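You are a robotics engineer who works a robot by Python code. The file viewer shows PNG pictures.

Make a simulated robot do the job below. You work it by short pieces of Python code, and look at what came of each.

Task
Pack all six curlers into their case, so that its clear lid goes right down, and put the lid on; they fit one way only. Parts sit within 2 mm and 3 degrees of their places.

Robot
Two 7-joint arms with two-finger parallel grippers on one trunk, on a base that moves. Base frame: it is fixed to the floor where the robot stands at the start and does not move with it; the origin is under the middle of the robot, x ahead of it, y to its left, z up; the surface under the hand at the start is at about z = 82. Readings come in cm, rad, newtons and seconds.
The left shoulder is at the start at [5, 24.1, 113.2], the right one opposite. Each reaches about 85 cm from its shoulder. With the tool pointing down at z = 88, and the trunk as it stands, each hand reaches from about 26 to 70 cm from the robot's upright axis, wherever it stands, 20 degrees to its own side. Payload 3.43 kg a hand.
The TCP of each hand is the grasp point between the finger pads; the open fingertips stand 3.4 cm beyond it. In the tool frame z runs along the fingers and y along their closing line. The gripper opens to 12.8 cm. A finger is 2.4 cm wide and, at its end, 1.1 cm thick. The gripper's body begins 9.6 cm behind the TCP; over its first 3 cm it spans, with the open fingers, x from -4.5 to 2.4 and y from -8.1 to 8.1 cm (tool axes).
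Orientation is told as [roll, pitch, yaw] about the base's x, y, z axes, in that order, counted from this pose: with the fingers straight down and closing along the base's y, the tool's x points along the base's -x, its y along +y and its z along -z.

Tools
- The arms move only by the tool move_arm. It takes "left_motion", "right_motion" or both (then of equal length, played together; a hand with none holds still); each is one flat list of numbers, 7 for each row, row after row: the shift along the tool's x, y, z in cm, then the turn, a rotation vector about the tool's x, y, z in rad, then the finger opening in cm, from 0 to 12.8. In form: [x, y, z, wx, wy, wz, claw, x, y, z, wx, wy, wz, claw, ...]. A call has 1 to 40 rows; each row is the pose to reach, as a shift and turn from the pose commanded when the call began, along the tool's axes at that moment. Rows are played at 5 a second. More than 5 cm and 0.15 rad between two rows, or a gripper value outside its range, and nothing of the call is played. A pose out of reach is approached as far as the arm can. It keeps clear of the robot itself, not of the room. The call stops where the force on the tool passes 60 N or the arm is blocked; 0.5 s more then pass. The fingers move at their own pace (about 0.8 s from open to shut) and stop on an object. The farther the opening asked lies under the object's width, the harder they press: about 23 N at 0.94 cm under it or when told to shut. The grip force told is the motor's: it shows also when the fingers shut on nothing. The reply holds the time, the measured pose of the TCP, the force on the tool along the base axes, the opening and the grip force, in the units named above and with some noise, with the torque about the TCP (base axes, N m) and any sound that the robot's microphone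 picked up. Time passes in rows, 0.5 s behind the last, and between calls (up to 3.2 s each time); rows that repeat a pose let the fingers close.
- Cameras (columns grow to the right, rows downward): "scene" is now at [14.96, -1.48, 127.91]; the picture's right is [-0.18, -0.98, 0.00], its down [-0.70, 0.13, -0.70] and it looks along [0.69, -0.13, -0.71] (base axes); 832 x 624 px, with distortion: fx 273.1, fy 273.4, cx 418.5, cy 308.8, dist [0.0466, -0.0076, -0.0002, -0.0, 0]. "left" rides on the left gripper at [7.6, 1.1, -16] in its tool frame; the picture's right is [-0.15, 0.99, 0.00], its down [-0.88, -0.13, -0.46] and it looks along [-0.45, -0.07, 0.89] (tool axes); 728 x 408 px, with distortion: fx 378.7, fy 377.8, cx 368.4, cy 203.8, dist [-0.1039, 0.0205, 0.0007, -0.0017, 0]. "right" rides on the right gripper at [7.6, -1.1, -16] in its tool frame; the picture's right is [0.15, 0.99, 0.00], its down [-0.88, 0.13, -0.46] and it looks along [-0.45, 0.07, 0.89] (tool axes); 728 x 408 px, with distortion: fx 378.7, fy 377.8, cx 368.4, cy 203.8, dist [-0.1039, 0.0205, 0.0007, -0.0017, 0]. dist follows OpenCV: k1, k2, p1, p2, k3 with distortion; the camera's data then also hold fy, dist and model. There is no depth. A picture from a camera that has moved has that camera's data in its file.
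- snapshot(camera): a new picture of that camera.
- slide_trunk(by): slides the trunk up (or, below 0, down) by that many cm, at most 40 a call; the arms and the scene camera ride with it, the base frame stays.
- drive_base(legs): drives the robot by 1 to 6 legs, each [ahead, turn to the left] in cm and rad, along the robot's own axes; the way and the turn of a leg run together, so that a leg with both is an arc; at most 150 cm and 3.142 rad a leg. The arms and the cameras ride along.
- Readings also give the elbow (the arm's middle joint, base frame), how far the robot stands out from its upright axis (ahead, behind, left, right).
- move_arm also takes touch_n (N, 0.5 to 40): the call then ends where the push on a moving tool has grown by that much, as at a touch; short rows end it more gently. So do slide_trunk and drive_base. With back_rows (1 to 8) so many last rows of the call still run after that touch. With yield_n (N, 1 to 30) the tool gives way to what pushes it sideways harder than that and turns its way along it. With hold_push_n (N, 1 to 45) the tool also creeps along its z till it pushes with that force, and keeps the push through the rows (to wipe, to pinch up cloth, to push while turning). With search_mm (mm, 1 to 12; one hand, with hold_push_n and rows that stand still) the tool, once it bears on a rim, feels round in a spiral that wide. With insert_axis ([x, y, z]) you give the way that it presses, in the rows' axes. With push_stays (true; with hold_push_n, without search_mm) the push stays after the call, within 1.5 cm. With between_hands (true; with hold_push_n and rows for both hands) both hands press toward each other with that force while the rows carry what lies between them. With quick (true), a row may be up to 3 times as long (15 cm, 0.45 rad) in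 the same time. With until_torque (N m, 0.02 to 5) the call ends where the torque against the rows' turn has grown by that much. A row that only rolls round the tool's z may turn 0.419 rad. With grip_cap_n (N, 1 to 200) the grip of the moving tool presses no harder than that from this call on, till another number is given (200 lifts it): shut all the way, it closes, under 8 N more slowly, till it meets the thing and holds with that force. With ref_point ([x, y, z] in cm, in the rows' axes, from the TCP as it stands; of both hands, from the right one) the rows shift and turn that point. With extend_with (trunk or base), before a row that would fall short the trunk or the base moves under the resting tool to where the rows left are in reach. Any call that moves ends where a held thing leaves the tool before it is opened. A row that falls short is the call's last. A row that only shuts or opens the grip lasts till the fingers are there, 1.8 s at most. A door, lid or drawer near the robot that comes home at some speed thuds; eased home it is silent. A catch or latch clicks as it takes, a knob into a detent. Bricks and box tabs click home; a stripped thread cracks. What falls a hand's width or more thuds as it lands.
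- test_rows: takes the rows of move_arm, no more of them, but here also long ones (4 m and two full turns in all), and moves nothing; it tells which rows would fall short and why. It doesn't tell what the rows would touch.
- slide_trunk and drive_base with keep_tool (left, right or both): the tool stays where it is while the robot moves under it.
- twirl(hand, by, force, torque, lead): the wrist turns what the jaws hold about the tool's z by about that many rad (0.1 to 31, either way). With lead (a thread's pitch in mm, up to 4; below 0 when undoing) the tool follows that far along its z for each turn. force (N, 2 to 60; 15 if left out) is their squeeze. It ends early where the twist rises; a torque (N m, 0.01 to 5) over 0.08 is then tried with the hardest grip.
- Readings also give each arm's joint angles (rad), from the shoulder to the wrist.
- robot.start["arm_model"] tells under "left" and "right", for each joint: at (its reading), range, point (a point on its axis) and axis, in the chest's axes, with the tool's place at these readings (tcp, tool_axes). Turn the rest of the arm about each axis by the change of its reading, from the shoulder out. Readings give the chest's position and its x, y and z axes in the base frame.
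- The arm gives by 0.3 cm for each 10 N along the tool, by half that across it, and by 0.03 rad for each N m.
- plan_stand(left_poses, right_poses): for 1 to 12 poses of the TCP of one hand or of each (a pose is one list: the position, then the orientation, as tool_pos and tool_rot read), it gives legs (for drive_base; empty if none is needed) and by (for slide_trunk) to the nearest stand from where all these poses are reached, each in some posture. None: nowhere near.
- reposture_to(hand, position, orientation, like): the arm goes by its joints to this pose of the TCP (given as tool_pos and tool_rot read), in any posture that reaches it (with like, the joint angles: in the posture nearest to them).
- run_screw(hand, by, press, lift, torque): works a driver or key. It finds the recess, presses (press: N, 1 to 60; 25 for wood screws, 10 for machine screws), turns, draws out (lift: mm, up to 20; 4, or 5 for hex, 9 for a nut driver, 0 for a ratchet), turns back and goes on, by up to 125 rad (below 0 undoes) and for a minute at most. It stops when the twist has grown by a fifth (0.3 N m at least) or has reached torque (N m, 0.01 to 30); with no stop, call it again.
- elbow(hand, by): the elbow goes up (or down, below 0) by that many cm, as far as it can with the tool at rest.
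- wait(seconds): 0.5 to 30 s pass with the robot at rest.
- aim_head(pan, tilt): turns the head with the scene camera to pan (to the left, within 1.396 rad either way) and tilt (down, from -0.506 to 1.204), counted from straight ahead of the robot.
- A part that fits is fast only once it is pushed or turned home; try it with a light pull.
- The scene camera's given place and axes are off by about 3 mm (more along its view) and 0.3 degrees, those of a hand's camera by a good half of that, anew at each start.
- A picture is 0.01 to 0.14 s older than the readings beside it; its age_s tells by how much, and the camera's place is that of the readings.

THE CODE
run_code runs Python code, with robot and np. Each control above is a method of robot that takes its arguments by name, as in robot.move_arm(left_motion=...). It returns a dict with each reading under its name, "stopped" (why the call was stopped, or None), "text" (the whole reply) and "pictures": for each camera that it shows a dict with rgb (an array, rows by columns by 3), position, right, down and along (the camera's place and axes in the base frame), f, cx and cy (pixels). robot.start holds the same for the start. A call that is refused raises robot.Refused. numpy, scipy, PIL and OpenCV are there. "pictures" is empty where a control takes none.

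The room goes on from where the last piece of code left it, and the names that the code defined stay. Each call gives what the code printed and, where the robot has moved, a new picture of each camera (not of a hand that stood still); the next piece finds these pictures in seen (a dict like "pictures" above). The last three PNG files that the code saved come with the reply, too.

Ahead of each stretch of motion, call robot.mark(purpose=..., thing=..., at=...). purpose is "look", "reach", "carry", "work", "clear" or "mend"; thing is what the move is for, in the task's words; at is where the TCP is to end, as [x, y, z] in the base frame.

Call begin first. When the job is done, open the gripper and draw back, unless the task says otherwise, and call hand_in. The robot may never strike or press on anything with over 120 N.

Request:
begin()

```text
The code runs in /workdir/runs/start0.
time_s: 0.0
left_tool_pos: [42.08, 13.07, 107.81]
left_tool_rot: [-0.001, 0.002, 0.002]
left_force: [-0.3, -1.2, 0.2]
left_ft_torque: [0.0, 0.0, 0.0]
left_width: 12.77
left_grip_force: 0.0
left_joint angles: [1.855, 0.565, -1.349, 1.723, -1.26, 1.895, -1.904]
left_elbow: [30.85, 39.05, 121.2]
right_tool_pos: [38.67, -21.05, 106.92]
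right_tool_rot: [-0.002, -0.001, 0.0]
right_force: [0.4, 0.4, 0.3]
right_ft_torque: [-0.01, 0.0, 0.02]
right_width: 12.83
right_grip_force: 0.0
right_joint angles: [1.717, 0.817, -1.161, 1.93, -1.272, 2.011, -1.939]
right_elbow: [27.42, -45.61, 117.25]
trunk travel left (down, up): [-30.3, 9.8]
robot x, y, heading: [0.21, -0.06, -0.003]
stands out: [46.6, 28.0, 45.6, 52.4]
chest position: [-0.03, 0.02, 113.22]
chest axes: [[1.0, 0.0, 0.0], [0.0, 1.0, 0.0], [0.0, 0.0, 1.0]]
head pan, tilt: [-0.185, 0.792]
at 0 s; pictures: scene, right, left
```

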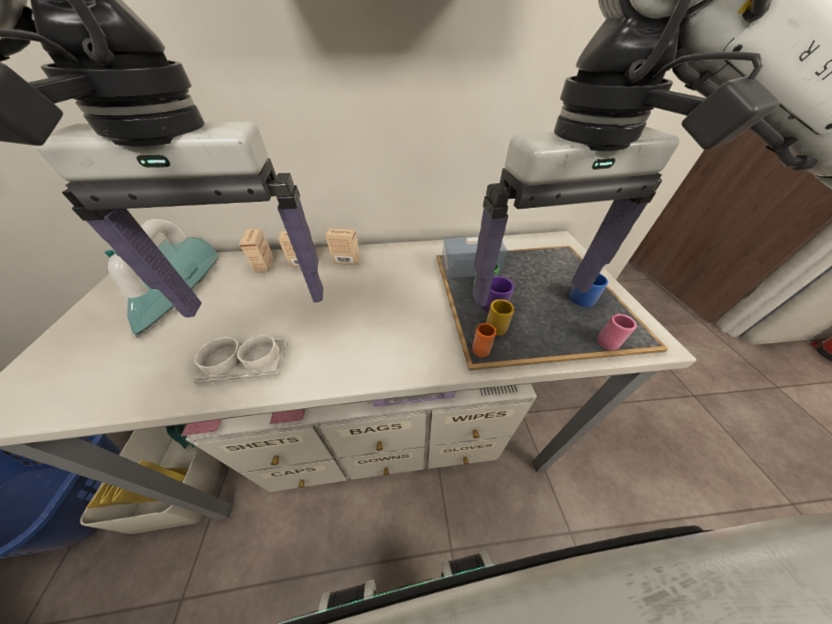

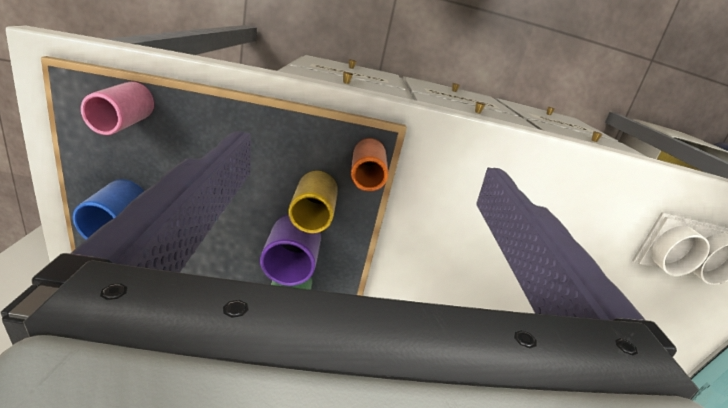

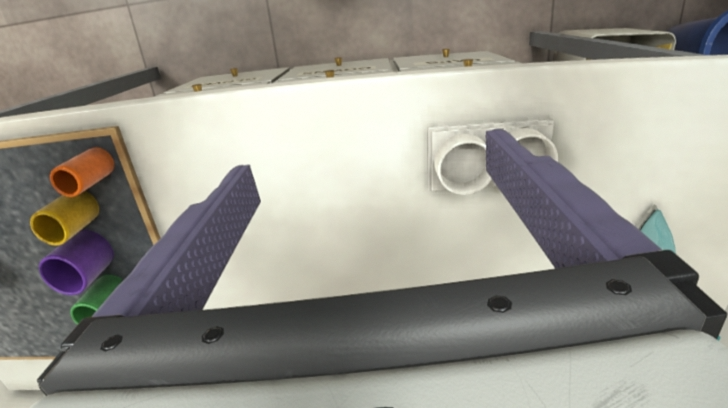

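```python
import cv2, pickle
from PIL import Image
S=robot.start
print(S.keys())
for k,p in S['pictures'].items():
    print(k,{a:(b if a!='rgb' else b.shape) for a,b in p.items()})
def crop(p,x0,y0,x1,y1,s,name):
    im=p['rgb'] if isinstance(p,dict) else p
    c=cv2.resize(im[y0:y1,x0:x1],None,fx=s,fy=s,interpolation=cv2.INTER_CUBIC)
    Image.fromarray(c).save(name)
P0=S['pictures']
crop(P0['scene'],420,220,690,390,5,'a.png')
crop(P0['scene'],175,315,305,400,10,'b.png')
crop(P0['left'],410,100,580,220,7,'c.png')
print(S['arm_model'])
```

```text
dict_keys(['stopped', 'text', 'time_s', 'left_tool_pos', 'left_tool_rot', 'left_force', 'left_ft_torque', 'left_width', 'left_grip_force', 'left_joint angles', 'left_elbow', 'right_tool_pos', 'right_tool_rot', 'right_force', 'right_ft_torque', 'right_width', 'right_grip_force', 'right_joint angles', 'right_elbow', 'trunk travel left (down, up)', 'robot x, y, heading', 'stands out', 'chest position', 'chest axes', 'head pan, tilt', 'pictures', 'arm_model'])
scene {'position': array([ 14.96,  -1.48, 127.91]), 'right': array([-0.1833, -0.983 ,  0.    ]), 'down': array([-0.6995,  0.1305, -0.7026]), 'along': array([ 0.6907, -0.1288, -0.7115]), 'f': 273.1, 'cx': 418.5, 'cy': 308.8, 'fy': 273.4, 'dist': array([ 0.0466, -0.0076, -0.0002, -0.    ,  0.    ]), 'model': 'radial', 'age_s': 0.04, 'rgb': (624, 832, 3)}
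right {'position': array([ 31.16, -22.15, 122.84]), 'right': array([-0.1458,  0.9893,  0.0018]), 'down': array([0.8808, 0.129 , 0.4556]), 'along': array([ 0.4505,  0.0681, -0.8902]), 'f': 378.7, 'cx': 368.4, 'cy': 203.8, 'fy': 377.8, 'dist': array([-0.1039,  0.0205,  0.0007, -0.0017,  0.    ]), 'model': 'radial', 'age_s': 0.024, 'rgb': (408, 728, 3)}
left {'position': array([ 34.55,  14.22, 123.67]), 'right': array([ 1.451e-01,  9.894e-01, -1.000e-04]), 'down': array([ 0.8816, -0.1293,  0.454 ]), 'along': array([ 0.4492, -0.066 , -0.891 ]), 'f': 378.7, 'cx': 368.4, 'cy': 203.8, 'fy': 377.8, 'dist': array([-0.1039,  0.0205,  0.0007, -0.0017,  0.    ]), 'model': 'radial', 'age_s': 0.026, 'rgb': (408, 728, 3)}
{'left': {'at': [1.85598, 0.56461, -1.34827, 1.72177, -1.26083, 1.89473, -1.90485], 'range': [[-1.15192, 2.96706], [-0.40143, 2.56563], [-2.56563, 2.56563], [0.03491, 2.51327], [-2.86234, 2.86234], [-2.00713, 2.00713], [-3.00197, 3.00197]], 'point': [[5.0, 17.68, 0.0], [5.0, 24.12, 0.0], [12.54, 29.09, 2.21], [31.01, 39.06, 8.09], [35.74, 31.27, 11.72], [42.1, 13.01, 18.23], [42.1, 13.01, 12.73]], 'axis': [[0.0, -1.0, 0.0], [-0.2814, 0.0, 0.9596], [-0.8106, -0.5351, -0.2377], [0.3878, -0.1864, -0.9027], [-0.3118, 0.8951, -0.3188], [0.9444, 0.3289, -0.0001], [0.0, 0.0004, 1.0]], 'slides': [False, False, False, False, False, False, False], 'tcp': [42.1, 13.0, -5.37], 'tool_axes': [[-1.0, -0.0011, 0.0], [-0.0011, 1.0, -0.0004], [0.0, -0.0004, -1.0]]}, 'right': {'at': [1.71671, 0.81751, -1.16029, 1.93086, -1.27165, 2.00992, -1.93958], 'range': [[-1.15192, 2.96706], [-0.40143, 2.56563], [-2.56563, 2.56563], [0.03491, 2.51327], [-2.86234, 2.86234], [-2.00713, 2.00713], [-3.00197, 3.00197]], 'point': [[5.0, -17.67, 0.0], [5.0, -24.11, 0.0], [11.29, -30.9, 0.93], [27.19, -45.47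, 4.07], [32.01, -38.3, 8.69], [38.68, -21.08, 17.37], [38.68, -21.08, 11.87]], 'axis': [[0.0, -1.0, 0.0], [0.1454, 0.0, -0.9894], [0.6767, -0.7295, 0.0995], [-0.4213, -0.273, 0.8648], [0.3266, 0.844, 0.4255], [-0.9326, 0.3608, 0.0003], [-0.0002, 0.0004, -1.0]], 'slides': [False, False, False, False, False, False, False], 'tcp': [38.67, -21.07, -6.23], 'tool_axes': [[-1.0, 0.0004, 0.0002], [0.0004, 1.0, 0.0004], [-0.0002, 0.0004, -1.0]]}}
at 0 s; pictures: a.png, b.png, c.png
```

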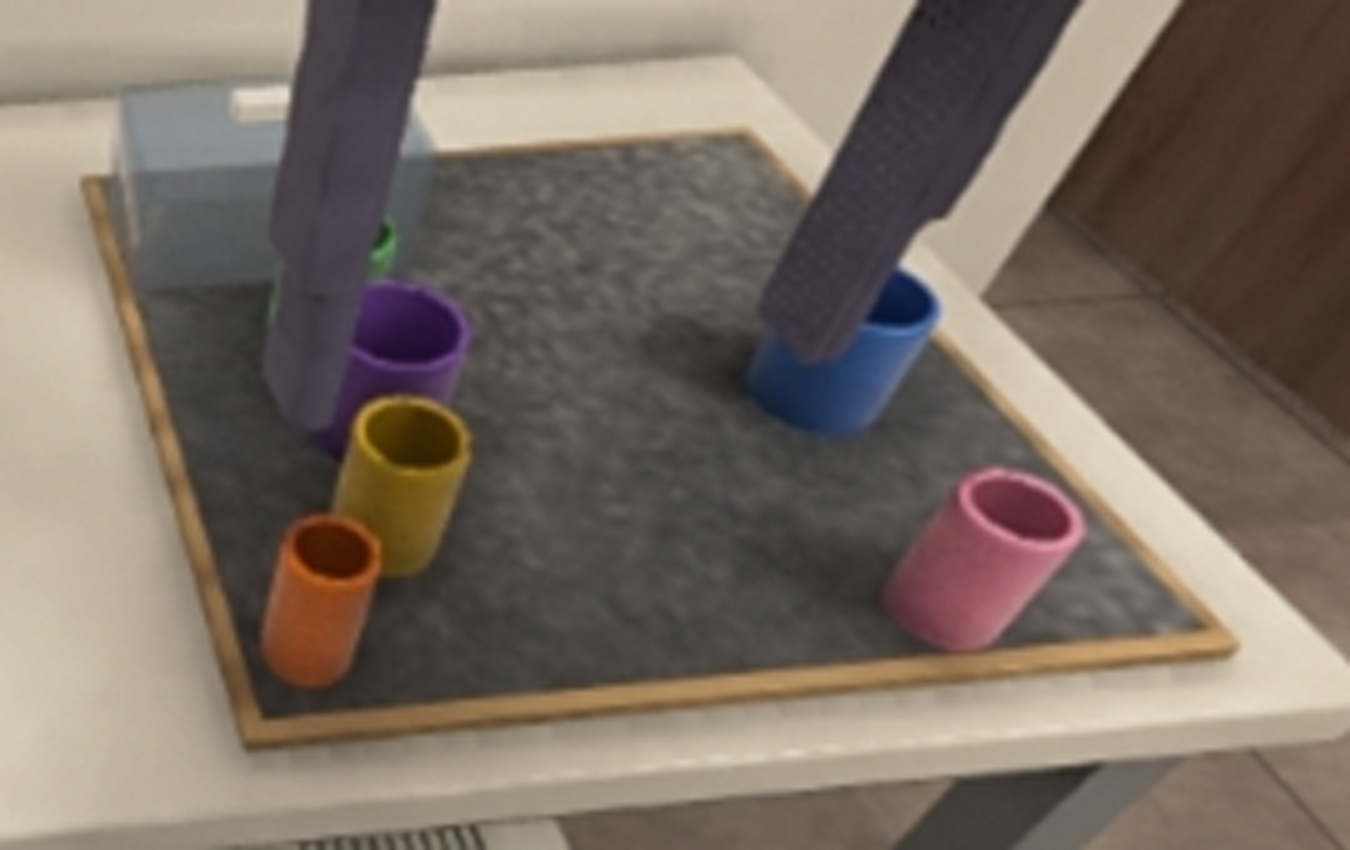

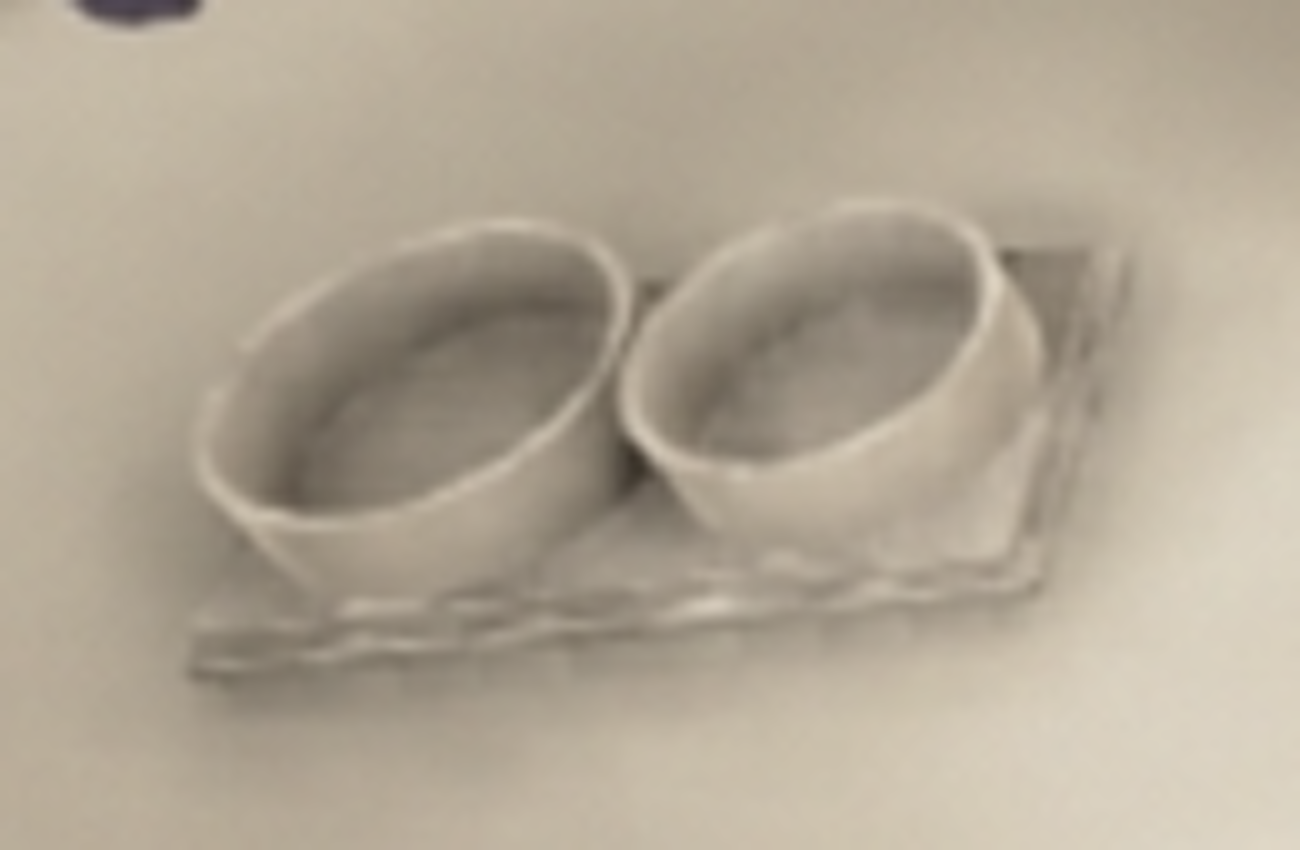

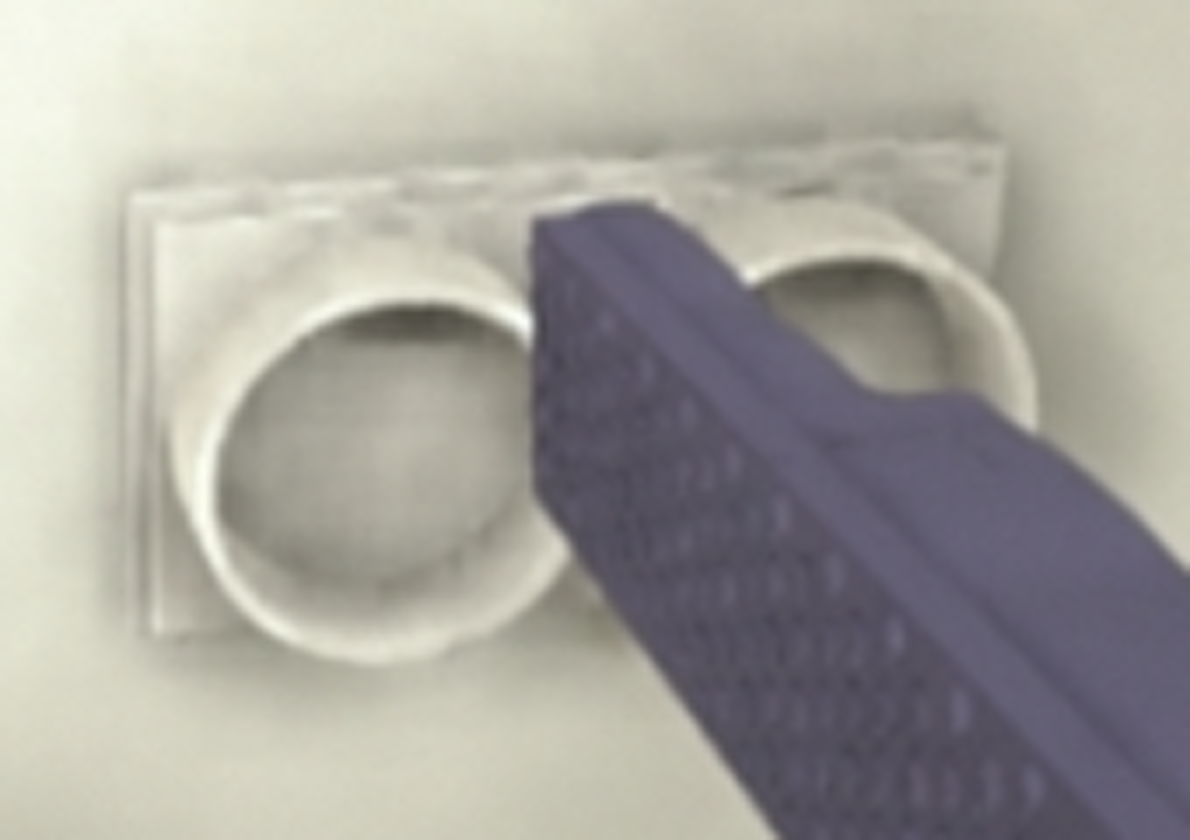

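```python
from scipy.spatial.transform import Rotation as Rot
from scipy.optimize import least_squares
from scipy.ndimage import map_coordinates, gaussian_filter
def Kof(p): return np.array([[p['f'],0,p['cx']],[0,p['fy'],p['cy']],[0,0,1.]])
def Rof(p):
    R=np.array([p['right'],p['down'],p['along']],float)
    u,s,vt=np.linalg.svd(R); return u@vt
def proj(p,X):
    X=np.atleast_2d(np.array(X,float))
    c=(X-p['position'])@Rof(p).T
    x=c[:,0]/c[:,2]; y=c[:,1]/c[:,2]
    k1,k2,p1,p2,k3=p['dist']; r2=x*x+y*y; d=1+k1*r2+k2*r2*r2+k3*r2**3
    xd=x*d+2*p1*x*y+p2*(r2+2*x*x); yd=y*d+p1*(r2+2*y*y)+2*p2*x*y
    return np.stack([p['f']*xd+p['cx'],p['fy']*yd+p['cy']],1)
def ray(p,uv):
    uv=np.atleast_2d(np.array(uv,float))
    n=cv2.undistortPointsIter(uv.reshape(-1,1,2),Kof(p),np.array(p['dist'],float),None,None,(3,100,1e-10)).reshape(-1,2) if hasattr(cv2,'undistortPointsIter') else cv2.undistortPoints(uv.reshape(-1,1,2),Kof(p),np.array(p['dist'],float)).reshape(-1,2)
    d=np.c_[n,np.ones(len(n))]@Rof(p)
    return d/np.linalg.norm(d,axis=1,keepdims=True)
def onz(p,uv,z):
    d=ray(p,uv); t=(z-p['position'][2])/d[:,2]
    return p['position']+d*t[:,None]
def tri(obs):
    A=np.zeros((3,3));b=np.zeros(3)
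    for p,uv in obs:
        d=ray(p,uv)[0]; M=np.eye(3)-np.outer(d,d); A+=M; b+=M@p['position']
    X=np.linalg.solve(A,b)
    return X,[np.round(proj(p,X)[0]-uv,1) for p,uv in obs]
def snap(cam,n=4):
    ps=[]
    for i in range(n):
        r=robot.snapshot(camera=cam); ps.append(r['pictures'][cam])
    p=dict(ps[-1]); p['rgb']=np.clip(np.mean([q['rgb'].astype(float) for q in ps],0)+.5,0,255).astype(np.uint8)
    for k in ['position','right','down','along']: p[k]=np.mean([q[k] for q in ps],0)
    p['spread']=np.std([q['position'] for q in ps],0)
    return p
r=robot.snapshot(camera='right'); print({k:v for k,v in r.items() if k!='pictures'})
A={c:snap(c,4) for c in ['scene','left','right']}
for c in A: print(A[c]['position'],A[c]['spread'])
crop(A['right'],240,120,420,300,6,'a.png')
crop(A['right'],50,60,190,250,6,'b.png')
crop(A['left'],10,130,160,330,6,'c.png')
```

```text
{'stopped': None, 'text': 'taken', 'taken': ''}
[ 14.96  -1.48 127.91] [0. 0. 0.]
[ 34.55  14.22 123.67] [0. 0. 0.]
[ 31.16 -22.15 122.84] [0. 0. 0.]
at 0 s; pictures: a.png, b.png, c.png
```

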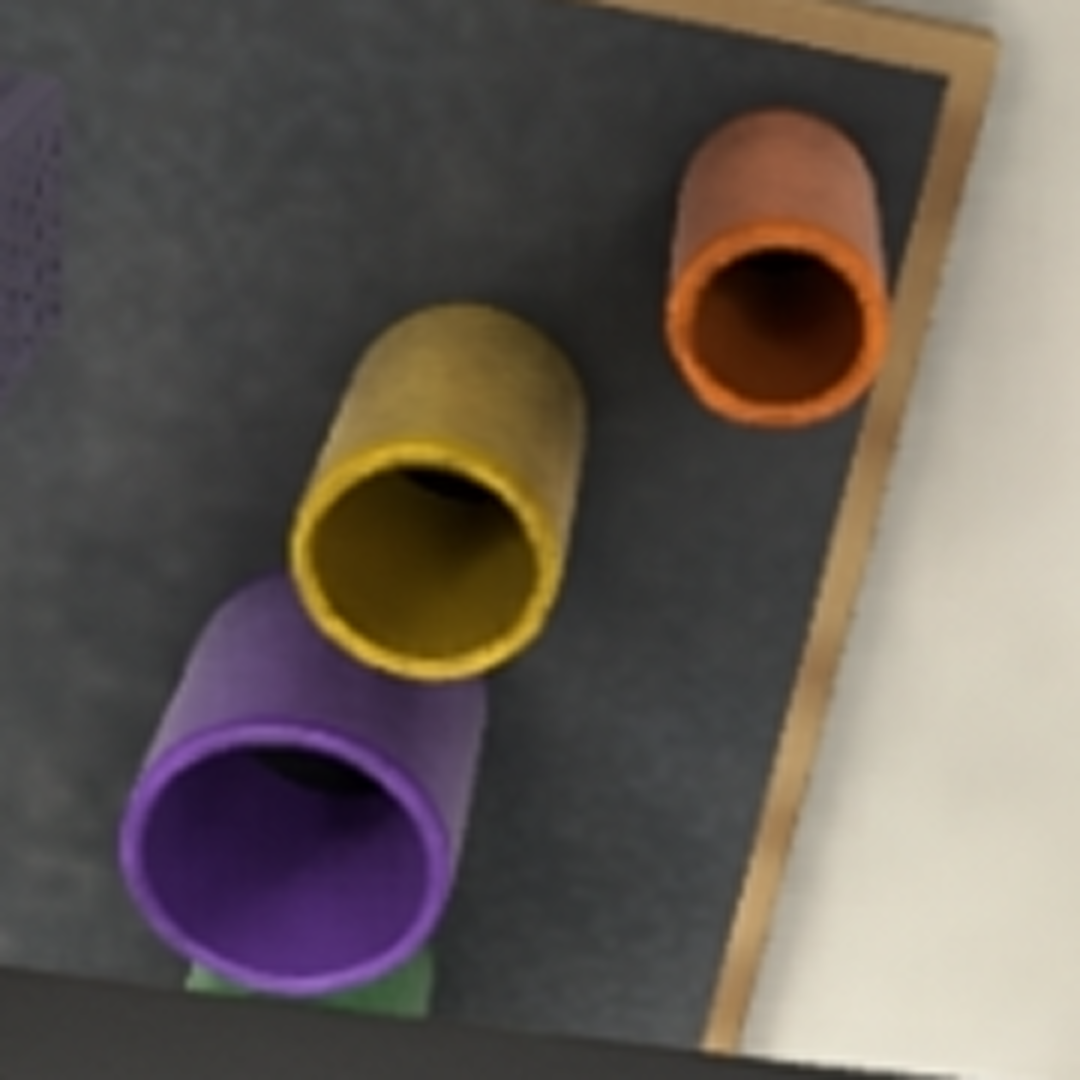

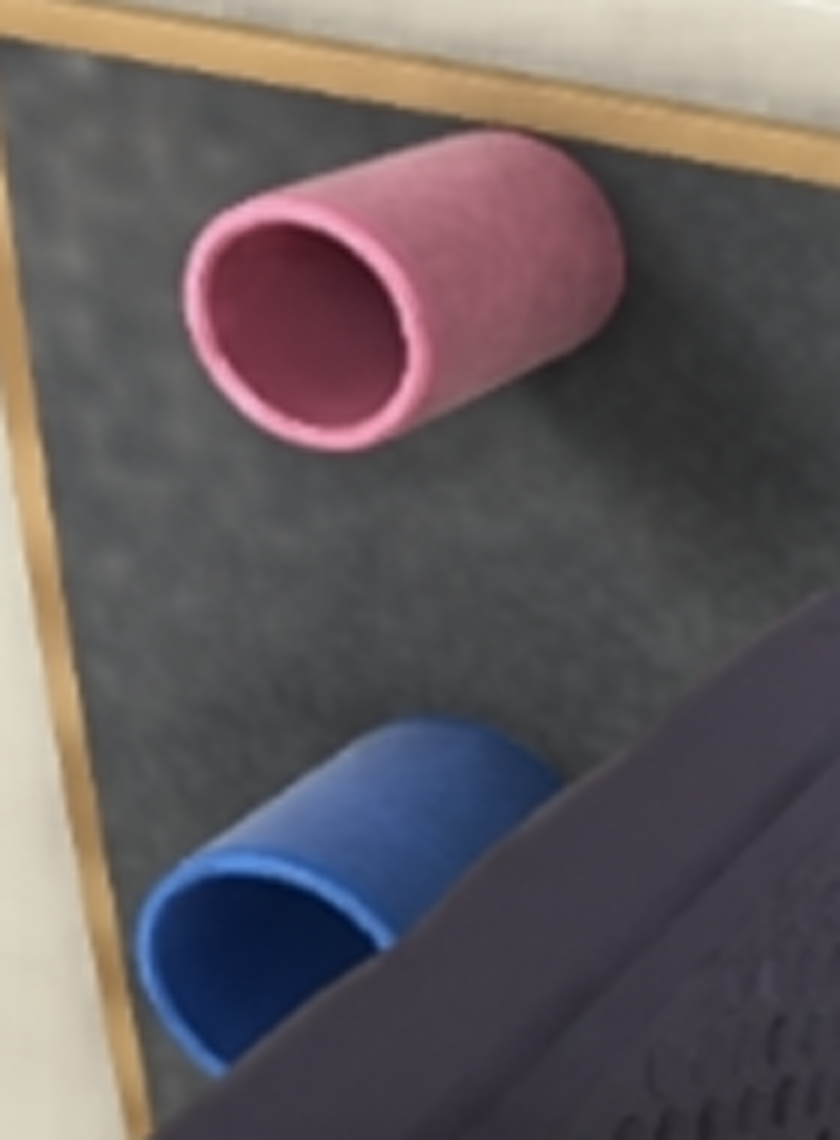

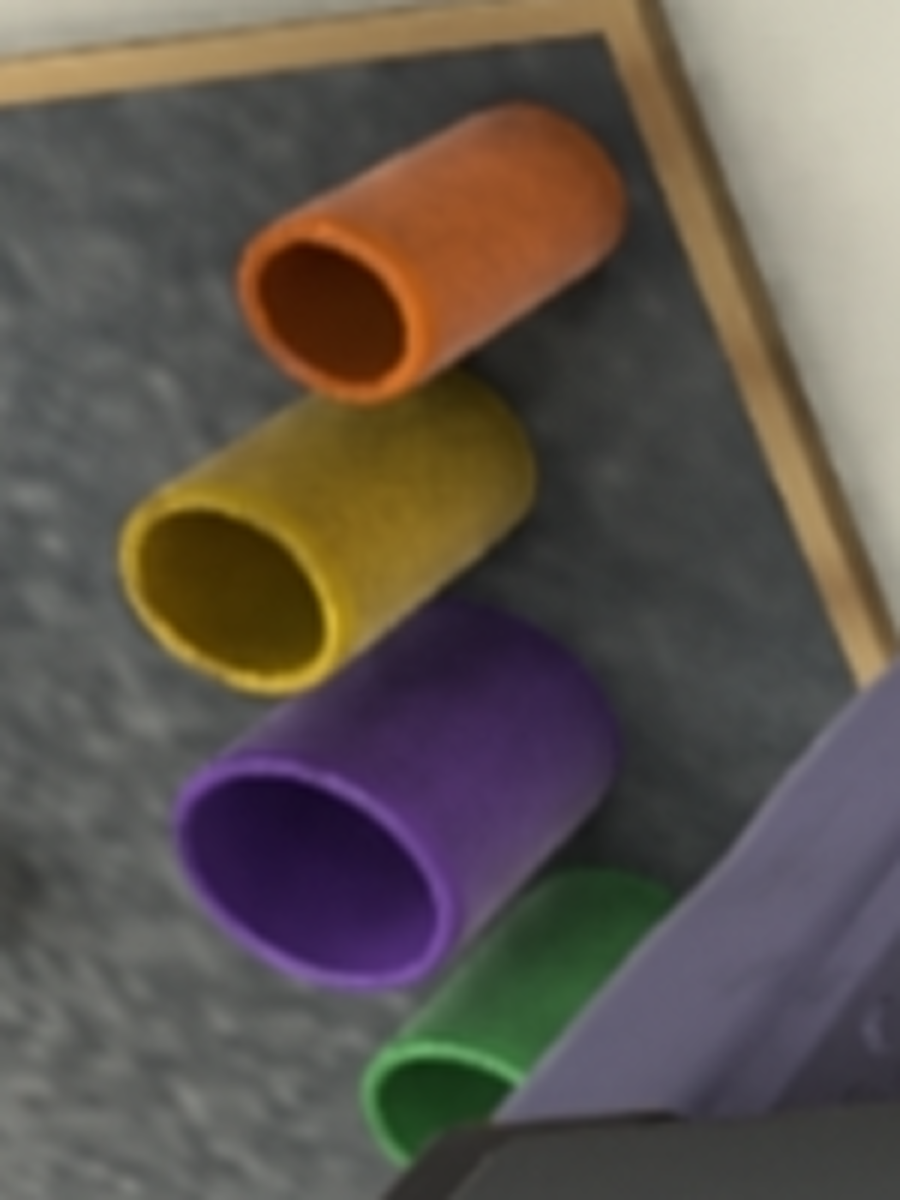

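```python
def cc(x0,y0,s): return lambda X,Y: np.array([x0+(X+.5)/s-.5,y0+(Y+.5)/s-.5])
ra=cc(240,120,6); rb=cc(50,60,6); lc=cc(10,130,6); sa=cc(420,220,5); sb=cc(175,315,10); lcase=cc(410,100,7)
Sc,L,R=A['scene'],A['left'],A['right']
print('orange',tri([(R,ra(778,325)),(L,lc(333,312)),(Sc,sa(331,552))]))
print('yellow',tri([(R,ra(425,561)),(L,lc(233,590)),(Sc,sa(412,436))]))
print('purple',tri([(R,ra(286,858)),(L,lc(316,872)),(Sc,sa(403,325))]))
print('pink',tri([(R,rb(308,325)),(Sc,sa(1020,511))]))
print('blue',tri([(R,rb(280,990)),(Sc,sa(868,296))]))
print('tray corner in',tri([(R,ra(950,78)),(L,lc(606,37)),(Sc,sa(262,718))]))
print('well R',tri([(L,lcase(397,476)),(Sc,sb(813,337))]))
print('case corner',tri([(L,lcase(130,195)),(Sc,sb(1038,585))]))
print('case corner',tri([(L,lcase(1003,143)),(Sc,sb(192,668))]))
```

```text
orange (array([ 44.93368125, -19.86677604,  88.96959899]), [array([ 1.1, -1. ]), array([0.4, 1.9]), array([0.6, 0.4])])
yellow (array([ 50.07155881, -25.15271252,  88.95727862]), [array([ 1.1, -1.1]), array([-0.1,  2.3]), array([0.4, 0.6])])
purple (array([ 56.6647354 , -27.31737436,  88.88282785]), [array([ 0.2, -1.3]), array([-1.1,  2.4]), array([-0.4,  0.7])])
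pink (array([ 42.59771907, -46.03047063,  88.63060487]), [array([-0.1, -0.1]), array([-0.1, -0. ])])
blue (array([ 55.73233446, -49.1510376 ,  88.06782624]), [array([0.1, 0.1]), array([0., 0.])])
tray corner in (array([ 42.19533653, -17.12086235,  82.84928522]), [array([ 0.8, -0.9]), array([0.1, 1.7]), array([0.3, 0.4])])
well R (array([50.52657062, 22.30395757, 86.56793856]), [array([-0.4,  0.4]), array([-0.3,  0.2])])
case corner (array([46.65095225, 18.99168365, 83.21226394]), [array([-0.6,  0.6]), array([-0.5,  0.4])])
case corner (array([47.39445955, 32.69684364, 83.7999418 ]), [array([-0.3,  0.2]), array([-0.3,  0.1])])
at 0 s; pictures: none, as the robot has not moved
```

```python
def sample(p,X,order=3):
    uv=proj(p,X); im=p['rgb'].astype(np.float32)
    return np.stack([map_coordinates(im[:,:,k],[uv[:,1],uv[:,0]],order=order,mode='nearest') for k in range(3)],1)
def rect(p,cx,cy,z,half,s=60):
    n=int(2*half*s); g=(np.arange(n)+.5)/s-half
    # picture up = +x, picture left = +y
    Xg,Yg=np.meshgrid(cx-g,cy-g,indexing='ij')
    uv=proj(p,np.c_[Xg.ravel(),Yg.ravel(),np.full(n*n,z)]).astype(np.float32).reshape(n,n,2)
    return cv2.remap(p['rgb'],uv[...,0],uv[...,1],cv2.INTER_CUBIC)
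def grid(im,half,s):
    im=im.copy(); n=im.shape[0]
    for k in np.arange(-int(half),int(half)+1):
        q=int((half+k)*s); c=(255,255,255) if k else (255,0,0)
        if 0<=q<n:
            im[q,::4]=c; im[::4,q]=c
    return im
C0=dict(orange=(44.93,-19.87),yellow=(50.07,-25.15),purple=(56.66,-27.32),pink=(42.5,-45.85),blue=(55.2,-48.6))
g=onz(L,lc(470,1120),88.9)[0]; print(g); C0['green']=tuple(g[:2])
ims=[grid(rect(R if k!='green' else L,*v,88.9,4,50),4,50) for k,v in C0.items()]
Image.fromarray(np.vstack([np.hstack(ims[:3]),np.hstack(ims[3:])])).save('a.png')
ims=[grid(rect(Sc,*v,88.9,4,50),4,50) for k,v in C0.items()]
Image.fromarray(np.vstack([np.hstack(ims[:3]),np.hstack(ims[3:])])).save('b.png')
Image.fromarray(np.hstack([grid(rect(p,50.6,25.5,86.55,9,45),9,45) for p in (L,Sc)])).save('c.png')
print('lid bottom',onz(Sc,[sa(142,290),sa(415,277)],82.7))
for z in (89,89.5,90): print('lid top',onz(Sc,[sa(120,90),sa(135,172),sa(437,152)],z))
print('table edge',onz(Sc,[(0,438),(400,390),(696,360)],82.3))
print('wheels',onz(Sc,[(350,587),(465,558)],20),onz(Sc,[(350,587),(465,558)],100))
poses=[[42.6,-46,91,0,0,0],[55.7,-49,91,0,0,0],[63,-28,91,0,0,0],[71,-26,93,0,0,0],[51,29,91,0,0,0],[51,29,100,0,0,0],[45,-20,91,0,0,0]]
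print(robot.plan_stand(right_poses=poses))
```

```text
[ 63.11455115 -27.01056196  88.9       ]
lid bottom [[ 68.70337207 -19.3594614   82.7       ]
 [ 67.07096344 -33.73809519  82.7       ]]
lid top [[ 77.85150706 -20.05712637  89.        ]
 [ 70.26941513 -18.90840689  89.        ]
 [ 69.08778069 -34.26100574  89.        ]]
lid top [[ 77.04334069 -19.81840719  89.5       ]
 [ 69.5586799  -18.68444895  89.5       ]
 [ 68.39222966 -33.83976434  89.5       ]]
lid top [[ 76.23517432 -19.57968801  90.        ]
 [ 68.84794468 -18.46049101  90.        ]
 [ 67.69667864 -33.41852294  90.        ]]
table edge [[ 43.66190451  58.33052006  82.3       ]
 [ 39.57455135  -2.66506509  82.3       ]
 [ 35.90967981 -59.52655615  82.3       ]]
wheels [[ 18.80539133  16.73440116  20.        ]
 [ 18.42285842 -15.71557595  20.        ]] [[ 15.95457763   3.23099932 100.        ]
 [ 15.85563876  -5.16191015 100.        ]]
{'stopped': None, 'text': 'legs: [[0.0, 0.785], [10.61, 0.0], [0.0, -0.262]]\nby: 0.0', 'legs': [[0.0, 0.785], [10.61, 0.0], [0.0, -0.262]], 'by': 0.0, 'pictures': {}}
at 0 s; pictures: scene, a.png, b.png, c.png
```

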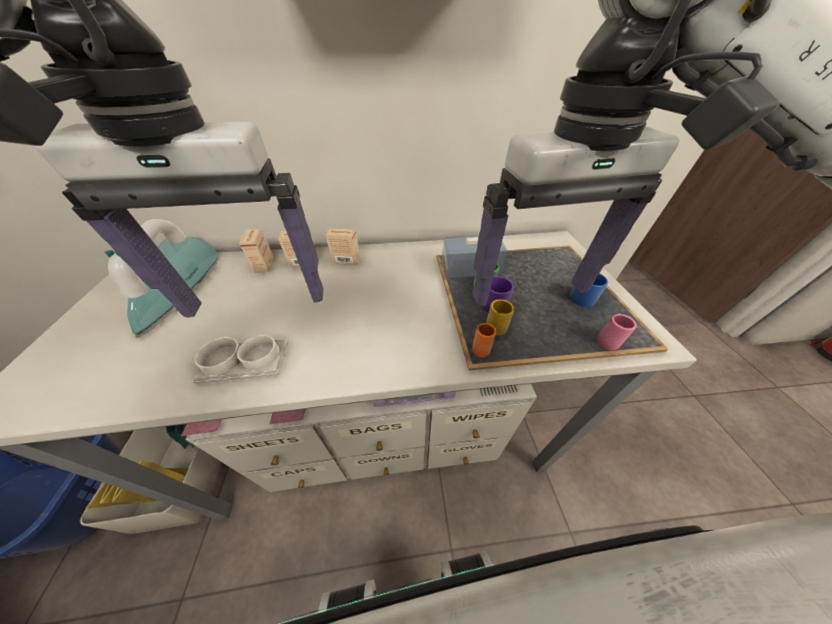

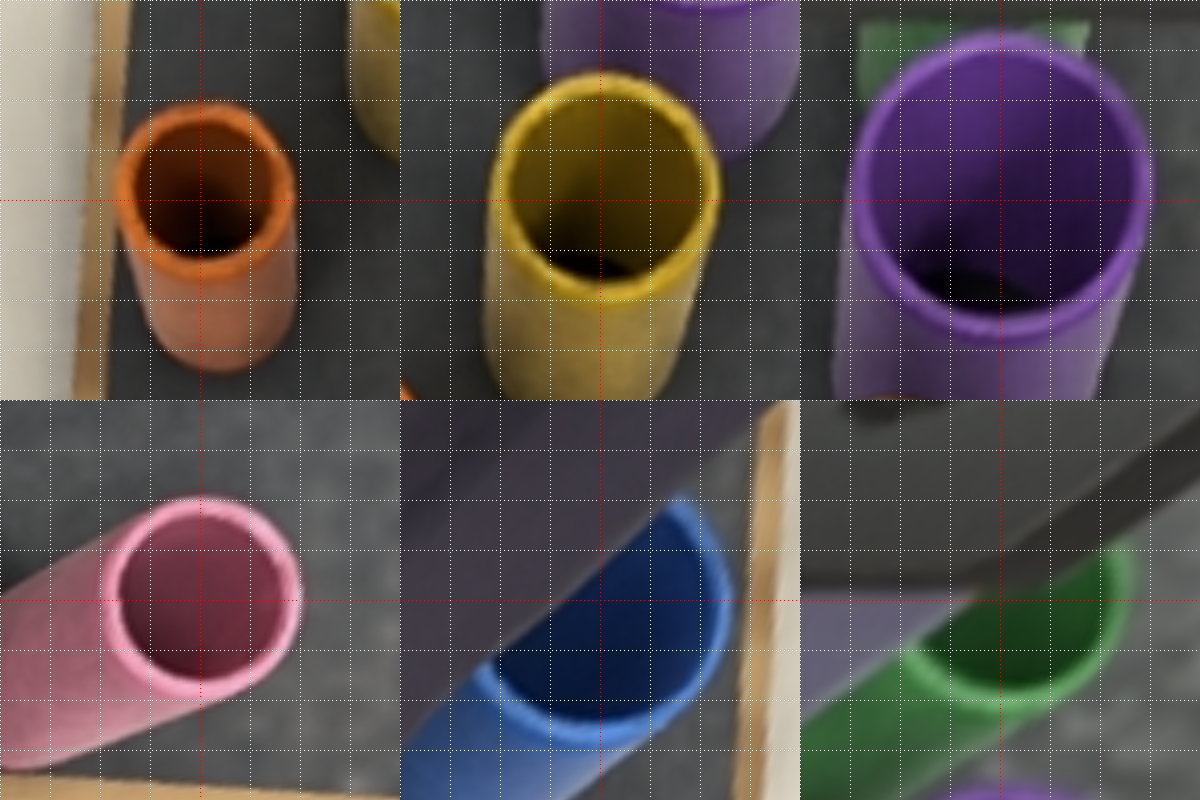

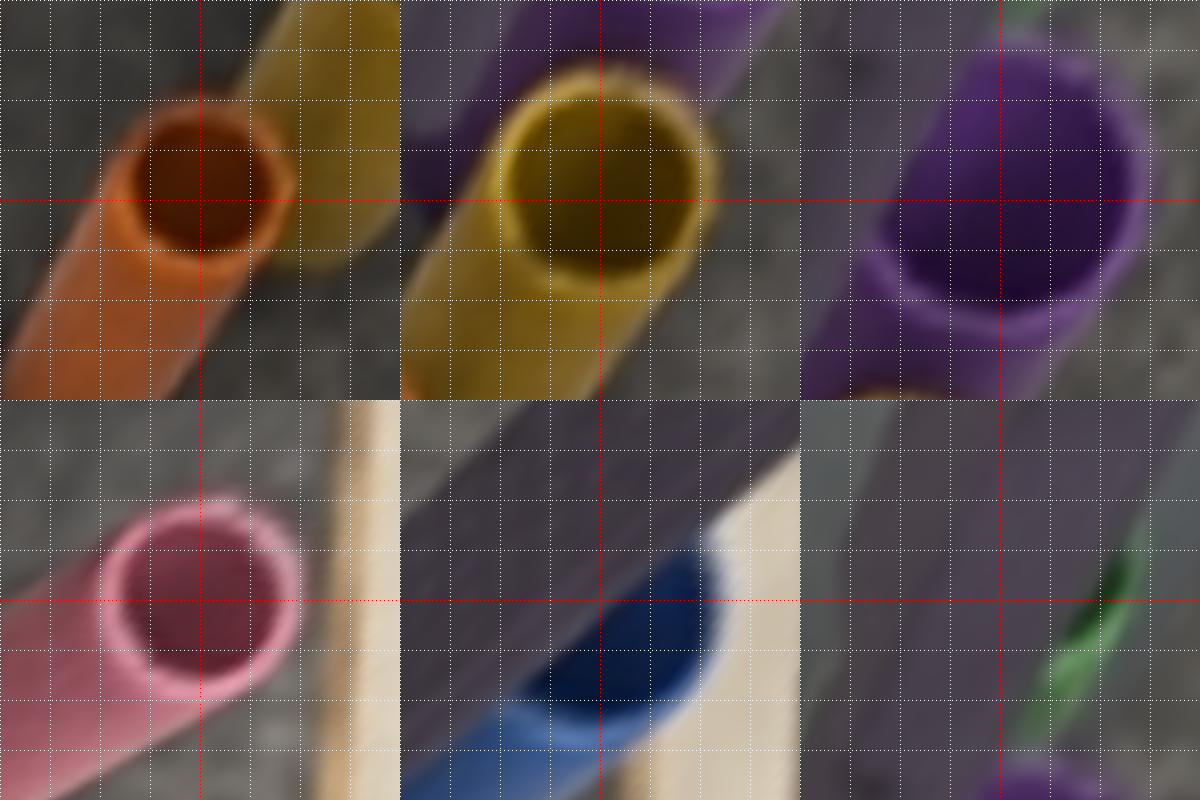

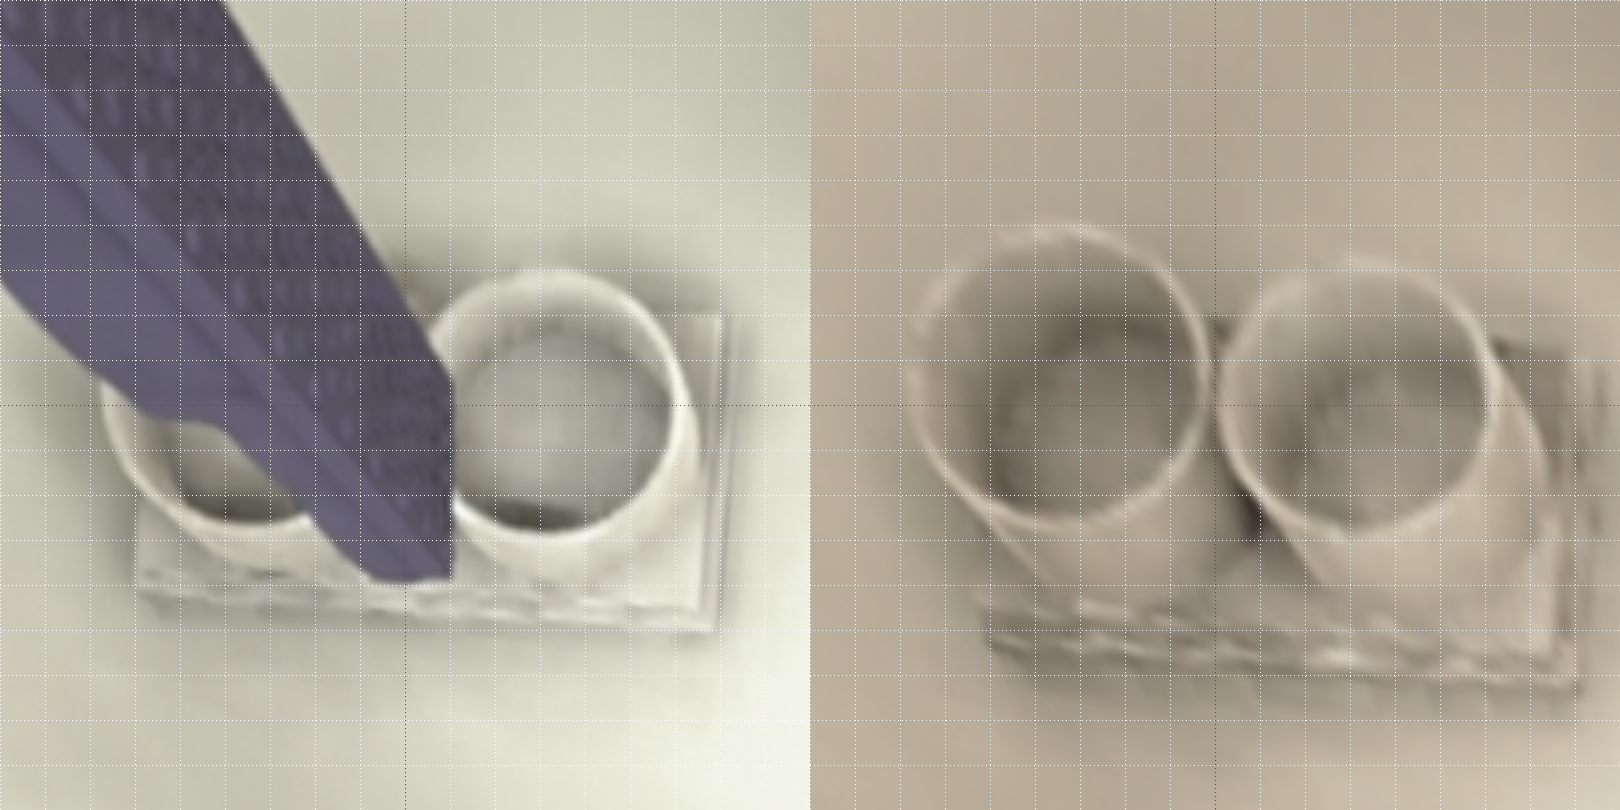

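```python
np.set_printoptions(precision=3,suppress=True,linewidth=160)
print('cabinet foot',onz(Sc,[(268,491),(497,460)],0))
print('knob',tri([(R,(480,107)),(Sc,(380,445))]))
print('legs',onz(Sc,[(538,468),(225,515)],0),'bins',onz(Sc,[(130,533),(82,523),(80,500),(0,555)],20))
print('far edge',onz(Sc,[(400,241),(218,252),(568,232)],82.3))
print('iron',onz(Sc,[(135,335),(218,258)],82.3))
AM=S['arm_model']
def fk(h,q,full=False):
    m=AM[h]; Rm=np.eye(3); t=np.zeros(3); pts=[]
    for i in range(7):
        a=np.array(m['axis'][i]); p=np.array(m['point'][i]); pts.append(Rm@p+t)
        Ri=Rot.from_rotvec(a/np.linalg.norm(a)*(q[i]-m['at'][i])).as_matrix()
        t=t+Rm@(p-Ri@p); Rm=Rm@Ri
    out=(Rm@np.array(m['tcp'])+t, Rm@np.array(m['tool_axes']).T)
    return out+(pts,) if full else out
D0=np.diag([-1.,1,-1])
def Rtool(rpy): return Rot.from_euler('xyz',rpy).as_matrix()@D0
def rpyof(Rm): return Rot.from_matrix(Rm@D0).as_euler('xyz')
def ik(h,pos,rpy,stand,q0,zc=113.22):
    Rb=Rot.from_euler('z',stand[2]).as_matrix()
    pc=Rb.T@(np.array(pos)-[stand[0],stand[1],zc]); Rc=Rb.T@Rtool(rpy)
    rg=np.array(AM[h]['range'])
    def f(q):
        p,Rm=fk(h,q)
        return np.r_[p-pc,30*Rot.from_matrix(Rm@Rc.T).as_rotvec(),0.1*(q-q0),0.3*np.maximum(0,0.25-(q-rg[:,0])),0.3*np.maximum(0,0.25-(rg[:,1]-q))]
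    s=least_squares(f,np.clip(q0,rg[:,0]+1e-3,rg[:,1]-1e-3),bounds=(rg[:,0],rg[:,1]))
    return s.x,np.linalg.norm(s.fun[:6])
def sim(stand):
    Rb=Rot.from_euler('z',stand[2]).as_matrix()
    cur=np.r_[Rb@[38.67,-21.05,106.9]+[stand[0],stand[1],0],stand[2]]; q=np.array(AM['right']['at'])
    for nm,w in [('or',(45,-20,98,-.8)),('or',(45,-20,90,-.8)),('wR',(50.6,22.3,99,-1.2)),('bl',(55.2,-48.6,98,-1.0)),('bl',(55.2,-48.6,90,-1.0)),('wR',(50.6,22.3,99,-1.2)),('pi',(42.5,-45.9,98,-1.0)),('pi',(42.5,-45.9,90,-1.0)),('wL',(51.2,29,99,-1.2)),('gr',(63.4,-27.2,90,-.1)),('lid',(72,-26.5,93,-1.65)),('case',(51,25.7,102,-1.65))]:
        w=np.array(w); e=0
        for t in np.linspace(0,1,9)[1:]:
            c=cur+(w-cur)*t; q,er=ik('right',c[:3],[0,0,c[3]],stand,q); e=max(e,er)
        cur=w; print(nm,q,round(e,2),fk('right',q,True)[2][3])
for st in [(3.8,1.2,0.6),(7,8.9,.35)]:
    print(st); sim(st)
```

```text
cabinet foot [[ 51.767  51.39    0.   ]
 [ 45.143 -40.747  -0.   ]]
knob (array([45.34 ,  4.472, 41.668]), [array([-0.1, -0.3]), array([-0.2, -0.2])])
legs [[ 39.501 -56.169   0.   ]
 [ 47.165  65.165   0.   ]] bins [[ 43.299  80.619  20.   ]
 [ 48.872  95.801  20.   ]
 [ 55.633 100.201  20.   ]
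 [ 45.133 113.502  20.   ]]
far edge [[ 89.245  -9.508  82.3  ]
 [ 92.239  42.589  82.3  ]
 [ 84.185 -62.697  82.3  ]]
iron [[62.494 49.347 82.3  ]
 [89.086 41.69  82.3  ]]
(3.8, 1.2, 0.6)
or [ 1.788  1.901 -1.376  2.422 -1.309  1.885 -1.186] 0.0 [ -3.09  -54.074  -1.393]
or [ 1.537  1.971 -1.528  2.473 -1.553  1.568 -1.24 ] 0.0 [ -5.226 -53.443   0.43 ]
wR [ 1.715  0.38  -1.483  1.42  -1.459  1.73  -0.287] 0.0 [ 34.2   -33.758   4.41 ]
bl [ 1.433  2.101 -1.264  1.483 -1.517  1.763 -2.144] 0.0 [ -8.814 -51.822   2.529]
bl [ 1.481  2.118 -1.533  1.521 -1.522  1.534 -2.139] 0.0 [ -9.367 -51.622   1.375]
wR [ 1.684  0.377 -1.438  1.42  -1.491  1.759 -0.284] 0.0 [ 34.338 -33.675   3.61 ]
pi [ 1.547  2.501 -1.293  1.949 -1.453  1.807 -2.076] 0.0 [-18.682 -44.187   1.118]
pi [ 1.764  2.53  -1.561  1.988 -1.667  1.745 -2.093] 0.0 [-18.8   -43.536  -4.628]
wL [ 1.759  0.142 -1.575  1.064 -1.418  1.68  -0.411] 0.0 [ 35.429 -26.52    5.787]
gr [ 1.657  1.695 -1.635  1.695 -1.579  1.593 -2.441] 0.0 [  3.168 -55.122  -0.287]
lid [ 1.692  1.423 -1.602  1.259 -1.581  1.66  -1.057] 0.0 [ 11.501 -54.481   0.724]
case [ 1.801  0.25  -1.532  1.211 -1.393  1.737  0.089] 0.0 [ 34.707 -29.855   7.049]
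(7, 8.9, 0.35)
or [ 1.991  1.757 -1.604  2.337 -1.356  1.896 -1.375] 0.0 [  1.577 -54.947  -1.605]
or [ 1.696  1.816 -1.664  2.385 -1.571  1.613 -1.422] 0.0 [ -0.524 -54.67   -0.887]
wR [ 1.803  0.264 -1.577  1.521 -1.349  1.635 -0.328] 0.0 [ 34.634 -30.278   6.998]
bl [ 1.533  1.761 -1.262  1.271 -1.646  1.832 -2.29 ] 0.0 [  1.04  -54.915   0.758]
bl [ 1.433  1.799 -1.466  1.312 -1.533  1.551 -2.278] 0.0 [ -0.015 -54.757   0.905]
wR [ 1.681  0.256 -1.418  1.521 -1.471  1.755 -0.309] 0.0 [ 35.275 -30.038   3.67 ]
pi [ 1.463  2.205 -1.272  1.779 -1.463  1.764 -2.198] 0.0 [-11.663 -50.22    2.404]
pi [ 1.497  2.223 -1.537  1.817 -1.533  1.536 -2.198] 0.0 [-12.185 -49.957   1.335]
wL [ 1.705  0.031 -1.452  1.213 -1.487  1.732 -0.395] 0.0 [ 35.739 -23.081   4.388]
gr [ 1.499  1.454 -1.479  1.569 -1.579  1.591 -2.578] 0.0 [ 10.584 -54.671  -0.219]
lid [ 1.573  1.158 -1.452  1.099 -1.625  1.678 -1.203] 0.0 [ 19.263 -51.709   0.266]
case [ 1.773  0.135 -1.451  1.335 -1.407  1.758  0.085] 0.0 [ 35.308 -26.327   6.458]
at 0 s; pictures: none, as the robot has not moved
```

```python
robot.mark(purpose="look",thing="room to the left of the robot, on the way to the case",at=[38.7,-21.1,106.9])
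r=robot.aim_head(pan=1.0,tilt=0.6)
print(r['text'])
for k,p in r['pictures'].items(): print(k,p['position'],p['right'],p['down'],p['along'])
for c in ('right','left'):
    p=snap(c,1); print(c,p['position'],p['right'],p['down'],p['along'])
```

```text
time_s: 1.8
left_tool_pos: [42.08, 13.07, 107.81]
left_tool_rot: [-0.001, 0.002, 0.002]
left_force: [0.5, -0.4, 0.2]
left_ft_torque: [-0.02, 0.01, 0.03]
left_width: 12.77
left_grip_force: 0.2
left_joint angles: [1.855, 0.565, -1.349, 1.723, -1.26, 1.895, -1.904]
left_elbow: [30.85, 39.05, 121.2]
right_tool_pos: [38.67, -21.05, 106.92]
right_tool_rot: [-0.002, -0.001, 0.0]
right_force: [0.2, 0.1, 0.1]
right_ft_torque: [0.03, 0.01, 0.03]
right_width: 12.83
right_grip_force: 0.1
right_joint angles: [1.717, 0.817, -1.161, 1.93, -1.272, 2.011, -1.939]
right_elbow: [27.42, -45.61, 117.25]
trunk travel left (down, up): [-30.3, 9.8]
robot x, y, heading: [0.21, -0.06, -0.003]
stands out: [46.6, 28.0, 45.6, 52.4]
chest position: [-0.03, 0.02, 113.22]
chest axes: [[1.0, 0.0, 0.0], [0.0, 1.0, 0.0], [0.0, 0.0, 1.0]]
head pan, tilt: [0.998, 0.6]
right [ 31.16 -22.15 122.84] [-0.146  0.989  0.002] [0.881 0.129 0.456] [ 0.451  0.068 -0.89 ]
left [ 34.55  14.21 123.67] [ 0.145  0.989 -0.   ] [ 0.882 -0.129  0.454] [ 0.449 -0.066 -0.891]
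at 2 s; pictures: scene
```

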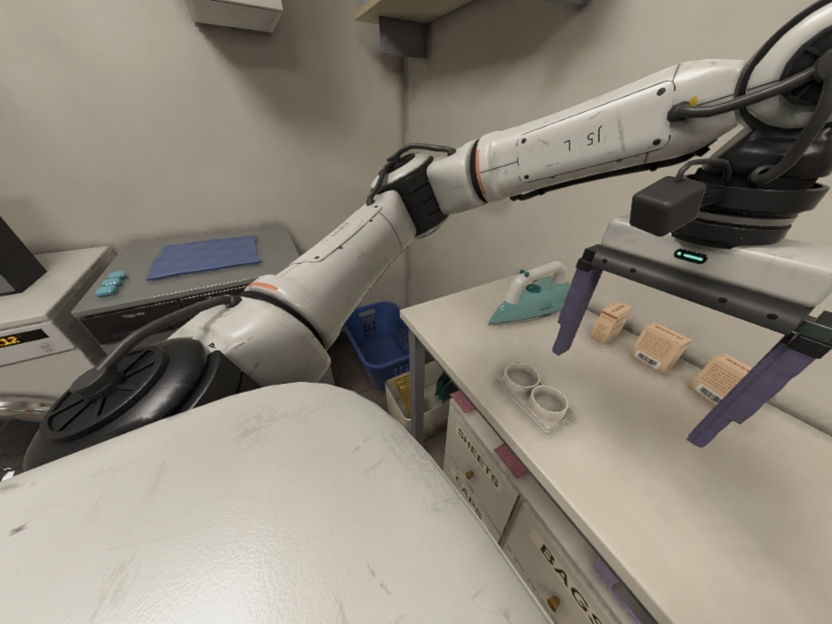

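```python
Sc2=snap('scene',4)
print(Sc2['position'])
print('iron top',tri([(Sc,(158,222)),(Sc2,(556,262))]),'iron tip',tri([(Sc,(135,335)),(Sc2,(489,324))]))
print('box',tri([(Sc,(357,263)),(Sc2,(715,403))]))
robot.mark(purpose="reach",thing="orange curler (stand that reaches curlers, lid and case)",at=[50,2.6,106.9])
r=robot.drive_base(legs=[[0,0.9],[10,0],[0,-0.52]])
print(r['text'])
r2=robot.aim_head(pan=-0.45,tilt=0.85)
print(r2['text'])
last=r2
```

```text
[ 11.78   7.44 129.53]
iron top (array([94.407, 52.949, 91.159]), [array([-0., -0.]), array([-0.,  0.])]) iron tip (array([59.408, 46.232, 84.881]), [array([0.3, 1.4]), array([ 0.6, -0.9])])
box (array([99.963,  5.547, 68.684]), [array([-0.2, -0.7]), array([-0.6,  0.8])])
time_s: 7.0
left_tool_pos: [41.03, 34.95, 107.79]
left_tool_rot: [0.002, 0.001, 0.365]
left_force: [0.0, 0.0, -0.8]
left_ft_torque: [-0.01, 0.03, 0.0]
left_width: 12.77
left_grip_force: 0.1
left_joint angles: [1.855, 0.565, -1.347, 1.723, -1.262, 1.895, -1.904]
left_elbow: [21.29, 55.04, 121.06]
right_tool_pos: [50.0, 1.88, 107.02]
right_tool_rot: [0.0, -0.001, 0.367]
right_force: [-0.1, -0.2, 0.3]
right_ft_torque: [-0.01, -0.02, 0.02]
right_width: 12.83
right_grip_force: 0.1
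right_joint angles: [1.716, 0.819, -1.159, 1.93, -1.272, 2.011, -1.941]
right_elbow: [47.83, -25.09, 117.18]
trunk travel left (down, up): [-30.3, 9.8]
robot x, y, heading: [6.09, 7.59, 0.362]
stands out: [46.6, 28.0, 45.6, 52.4]
chest position: [6.48, 7.68, 113.25]
chest axes: [[0.9342, 0.3568, 0.0], [-0.3568, 0.9342, 0.0001], [0.0, -0.0001, 1.0]]
head pan, tilt: [0.998, 0.6]
time_s: 9.0
left_tool_pos: [41.04, 34.94, 107.78]
left_tool_rot: [0.002, 0.001, 0.365]
left_force: [-0.4, 0.4, 0.4]
left_ft_torque: [0.03, 0.01, 0.0]
left_width: 12.77
left_grip_force: 0.1
left_joint angles: [1.855, 0.564, -1.347, 1.723, -1.262, 1.895, -1.904]
left_elbow: [21.51, 55.41, 121.07]
right_tool_pos: [50.0, 1.88, 107.02]
right_tool_rot: [0.0, -0.001, 0.367]
right_force: [0.5, -0.8, 0.2]
right_ft_torque: [-0.01, 0.0, -0.01]
right_width: 12.83
right_grip_force: 0.0
right_joint angles: [1.716, 0.819, -1.159, 1.93, -1.272, 2.011, -1.941]
right_elbow: [47.83, -25.09, 117.18]
trunk travel left (down, up): [-30.3, 9.8]
robot x, y, heading: [6.09, 7.59, 0.362]
stands out: [46.6, 28.0, 45.6, 52.4]
chest position: [6.48, 7.69, 113.25]
chest axes: [[0.9343, 0.3566, 0.0], [-0.3566, 0.9343, 0.0], [0.0, 0.0, 1.0]]
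head pan, tilt: [-0.45, 0.848]
at 9 s; pictures: scene, right, left
```

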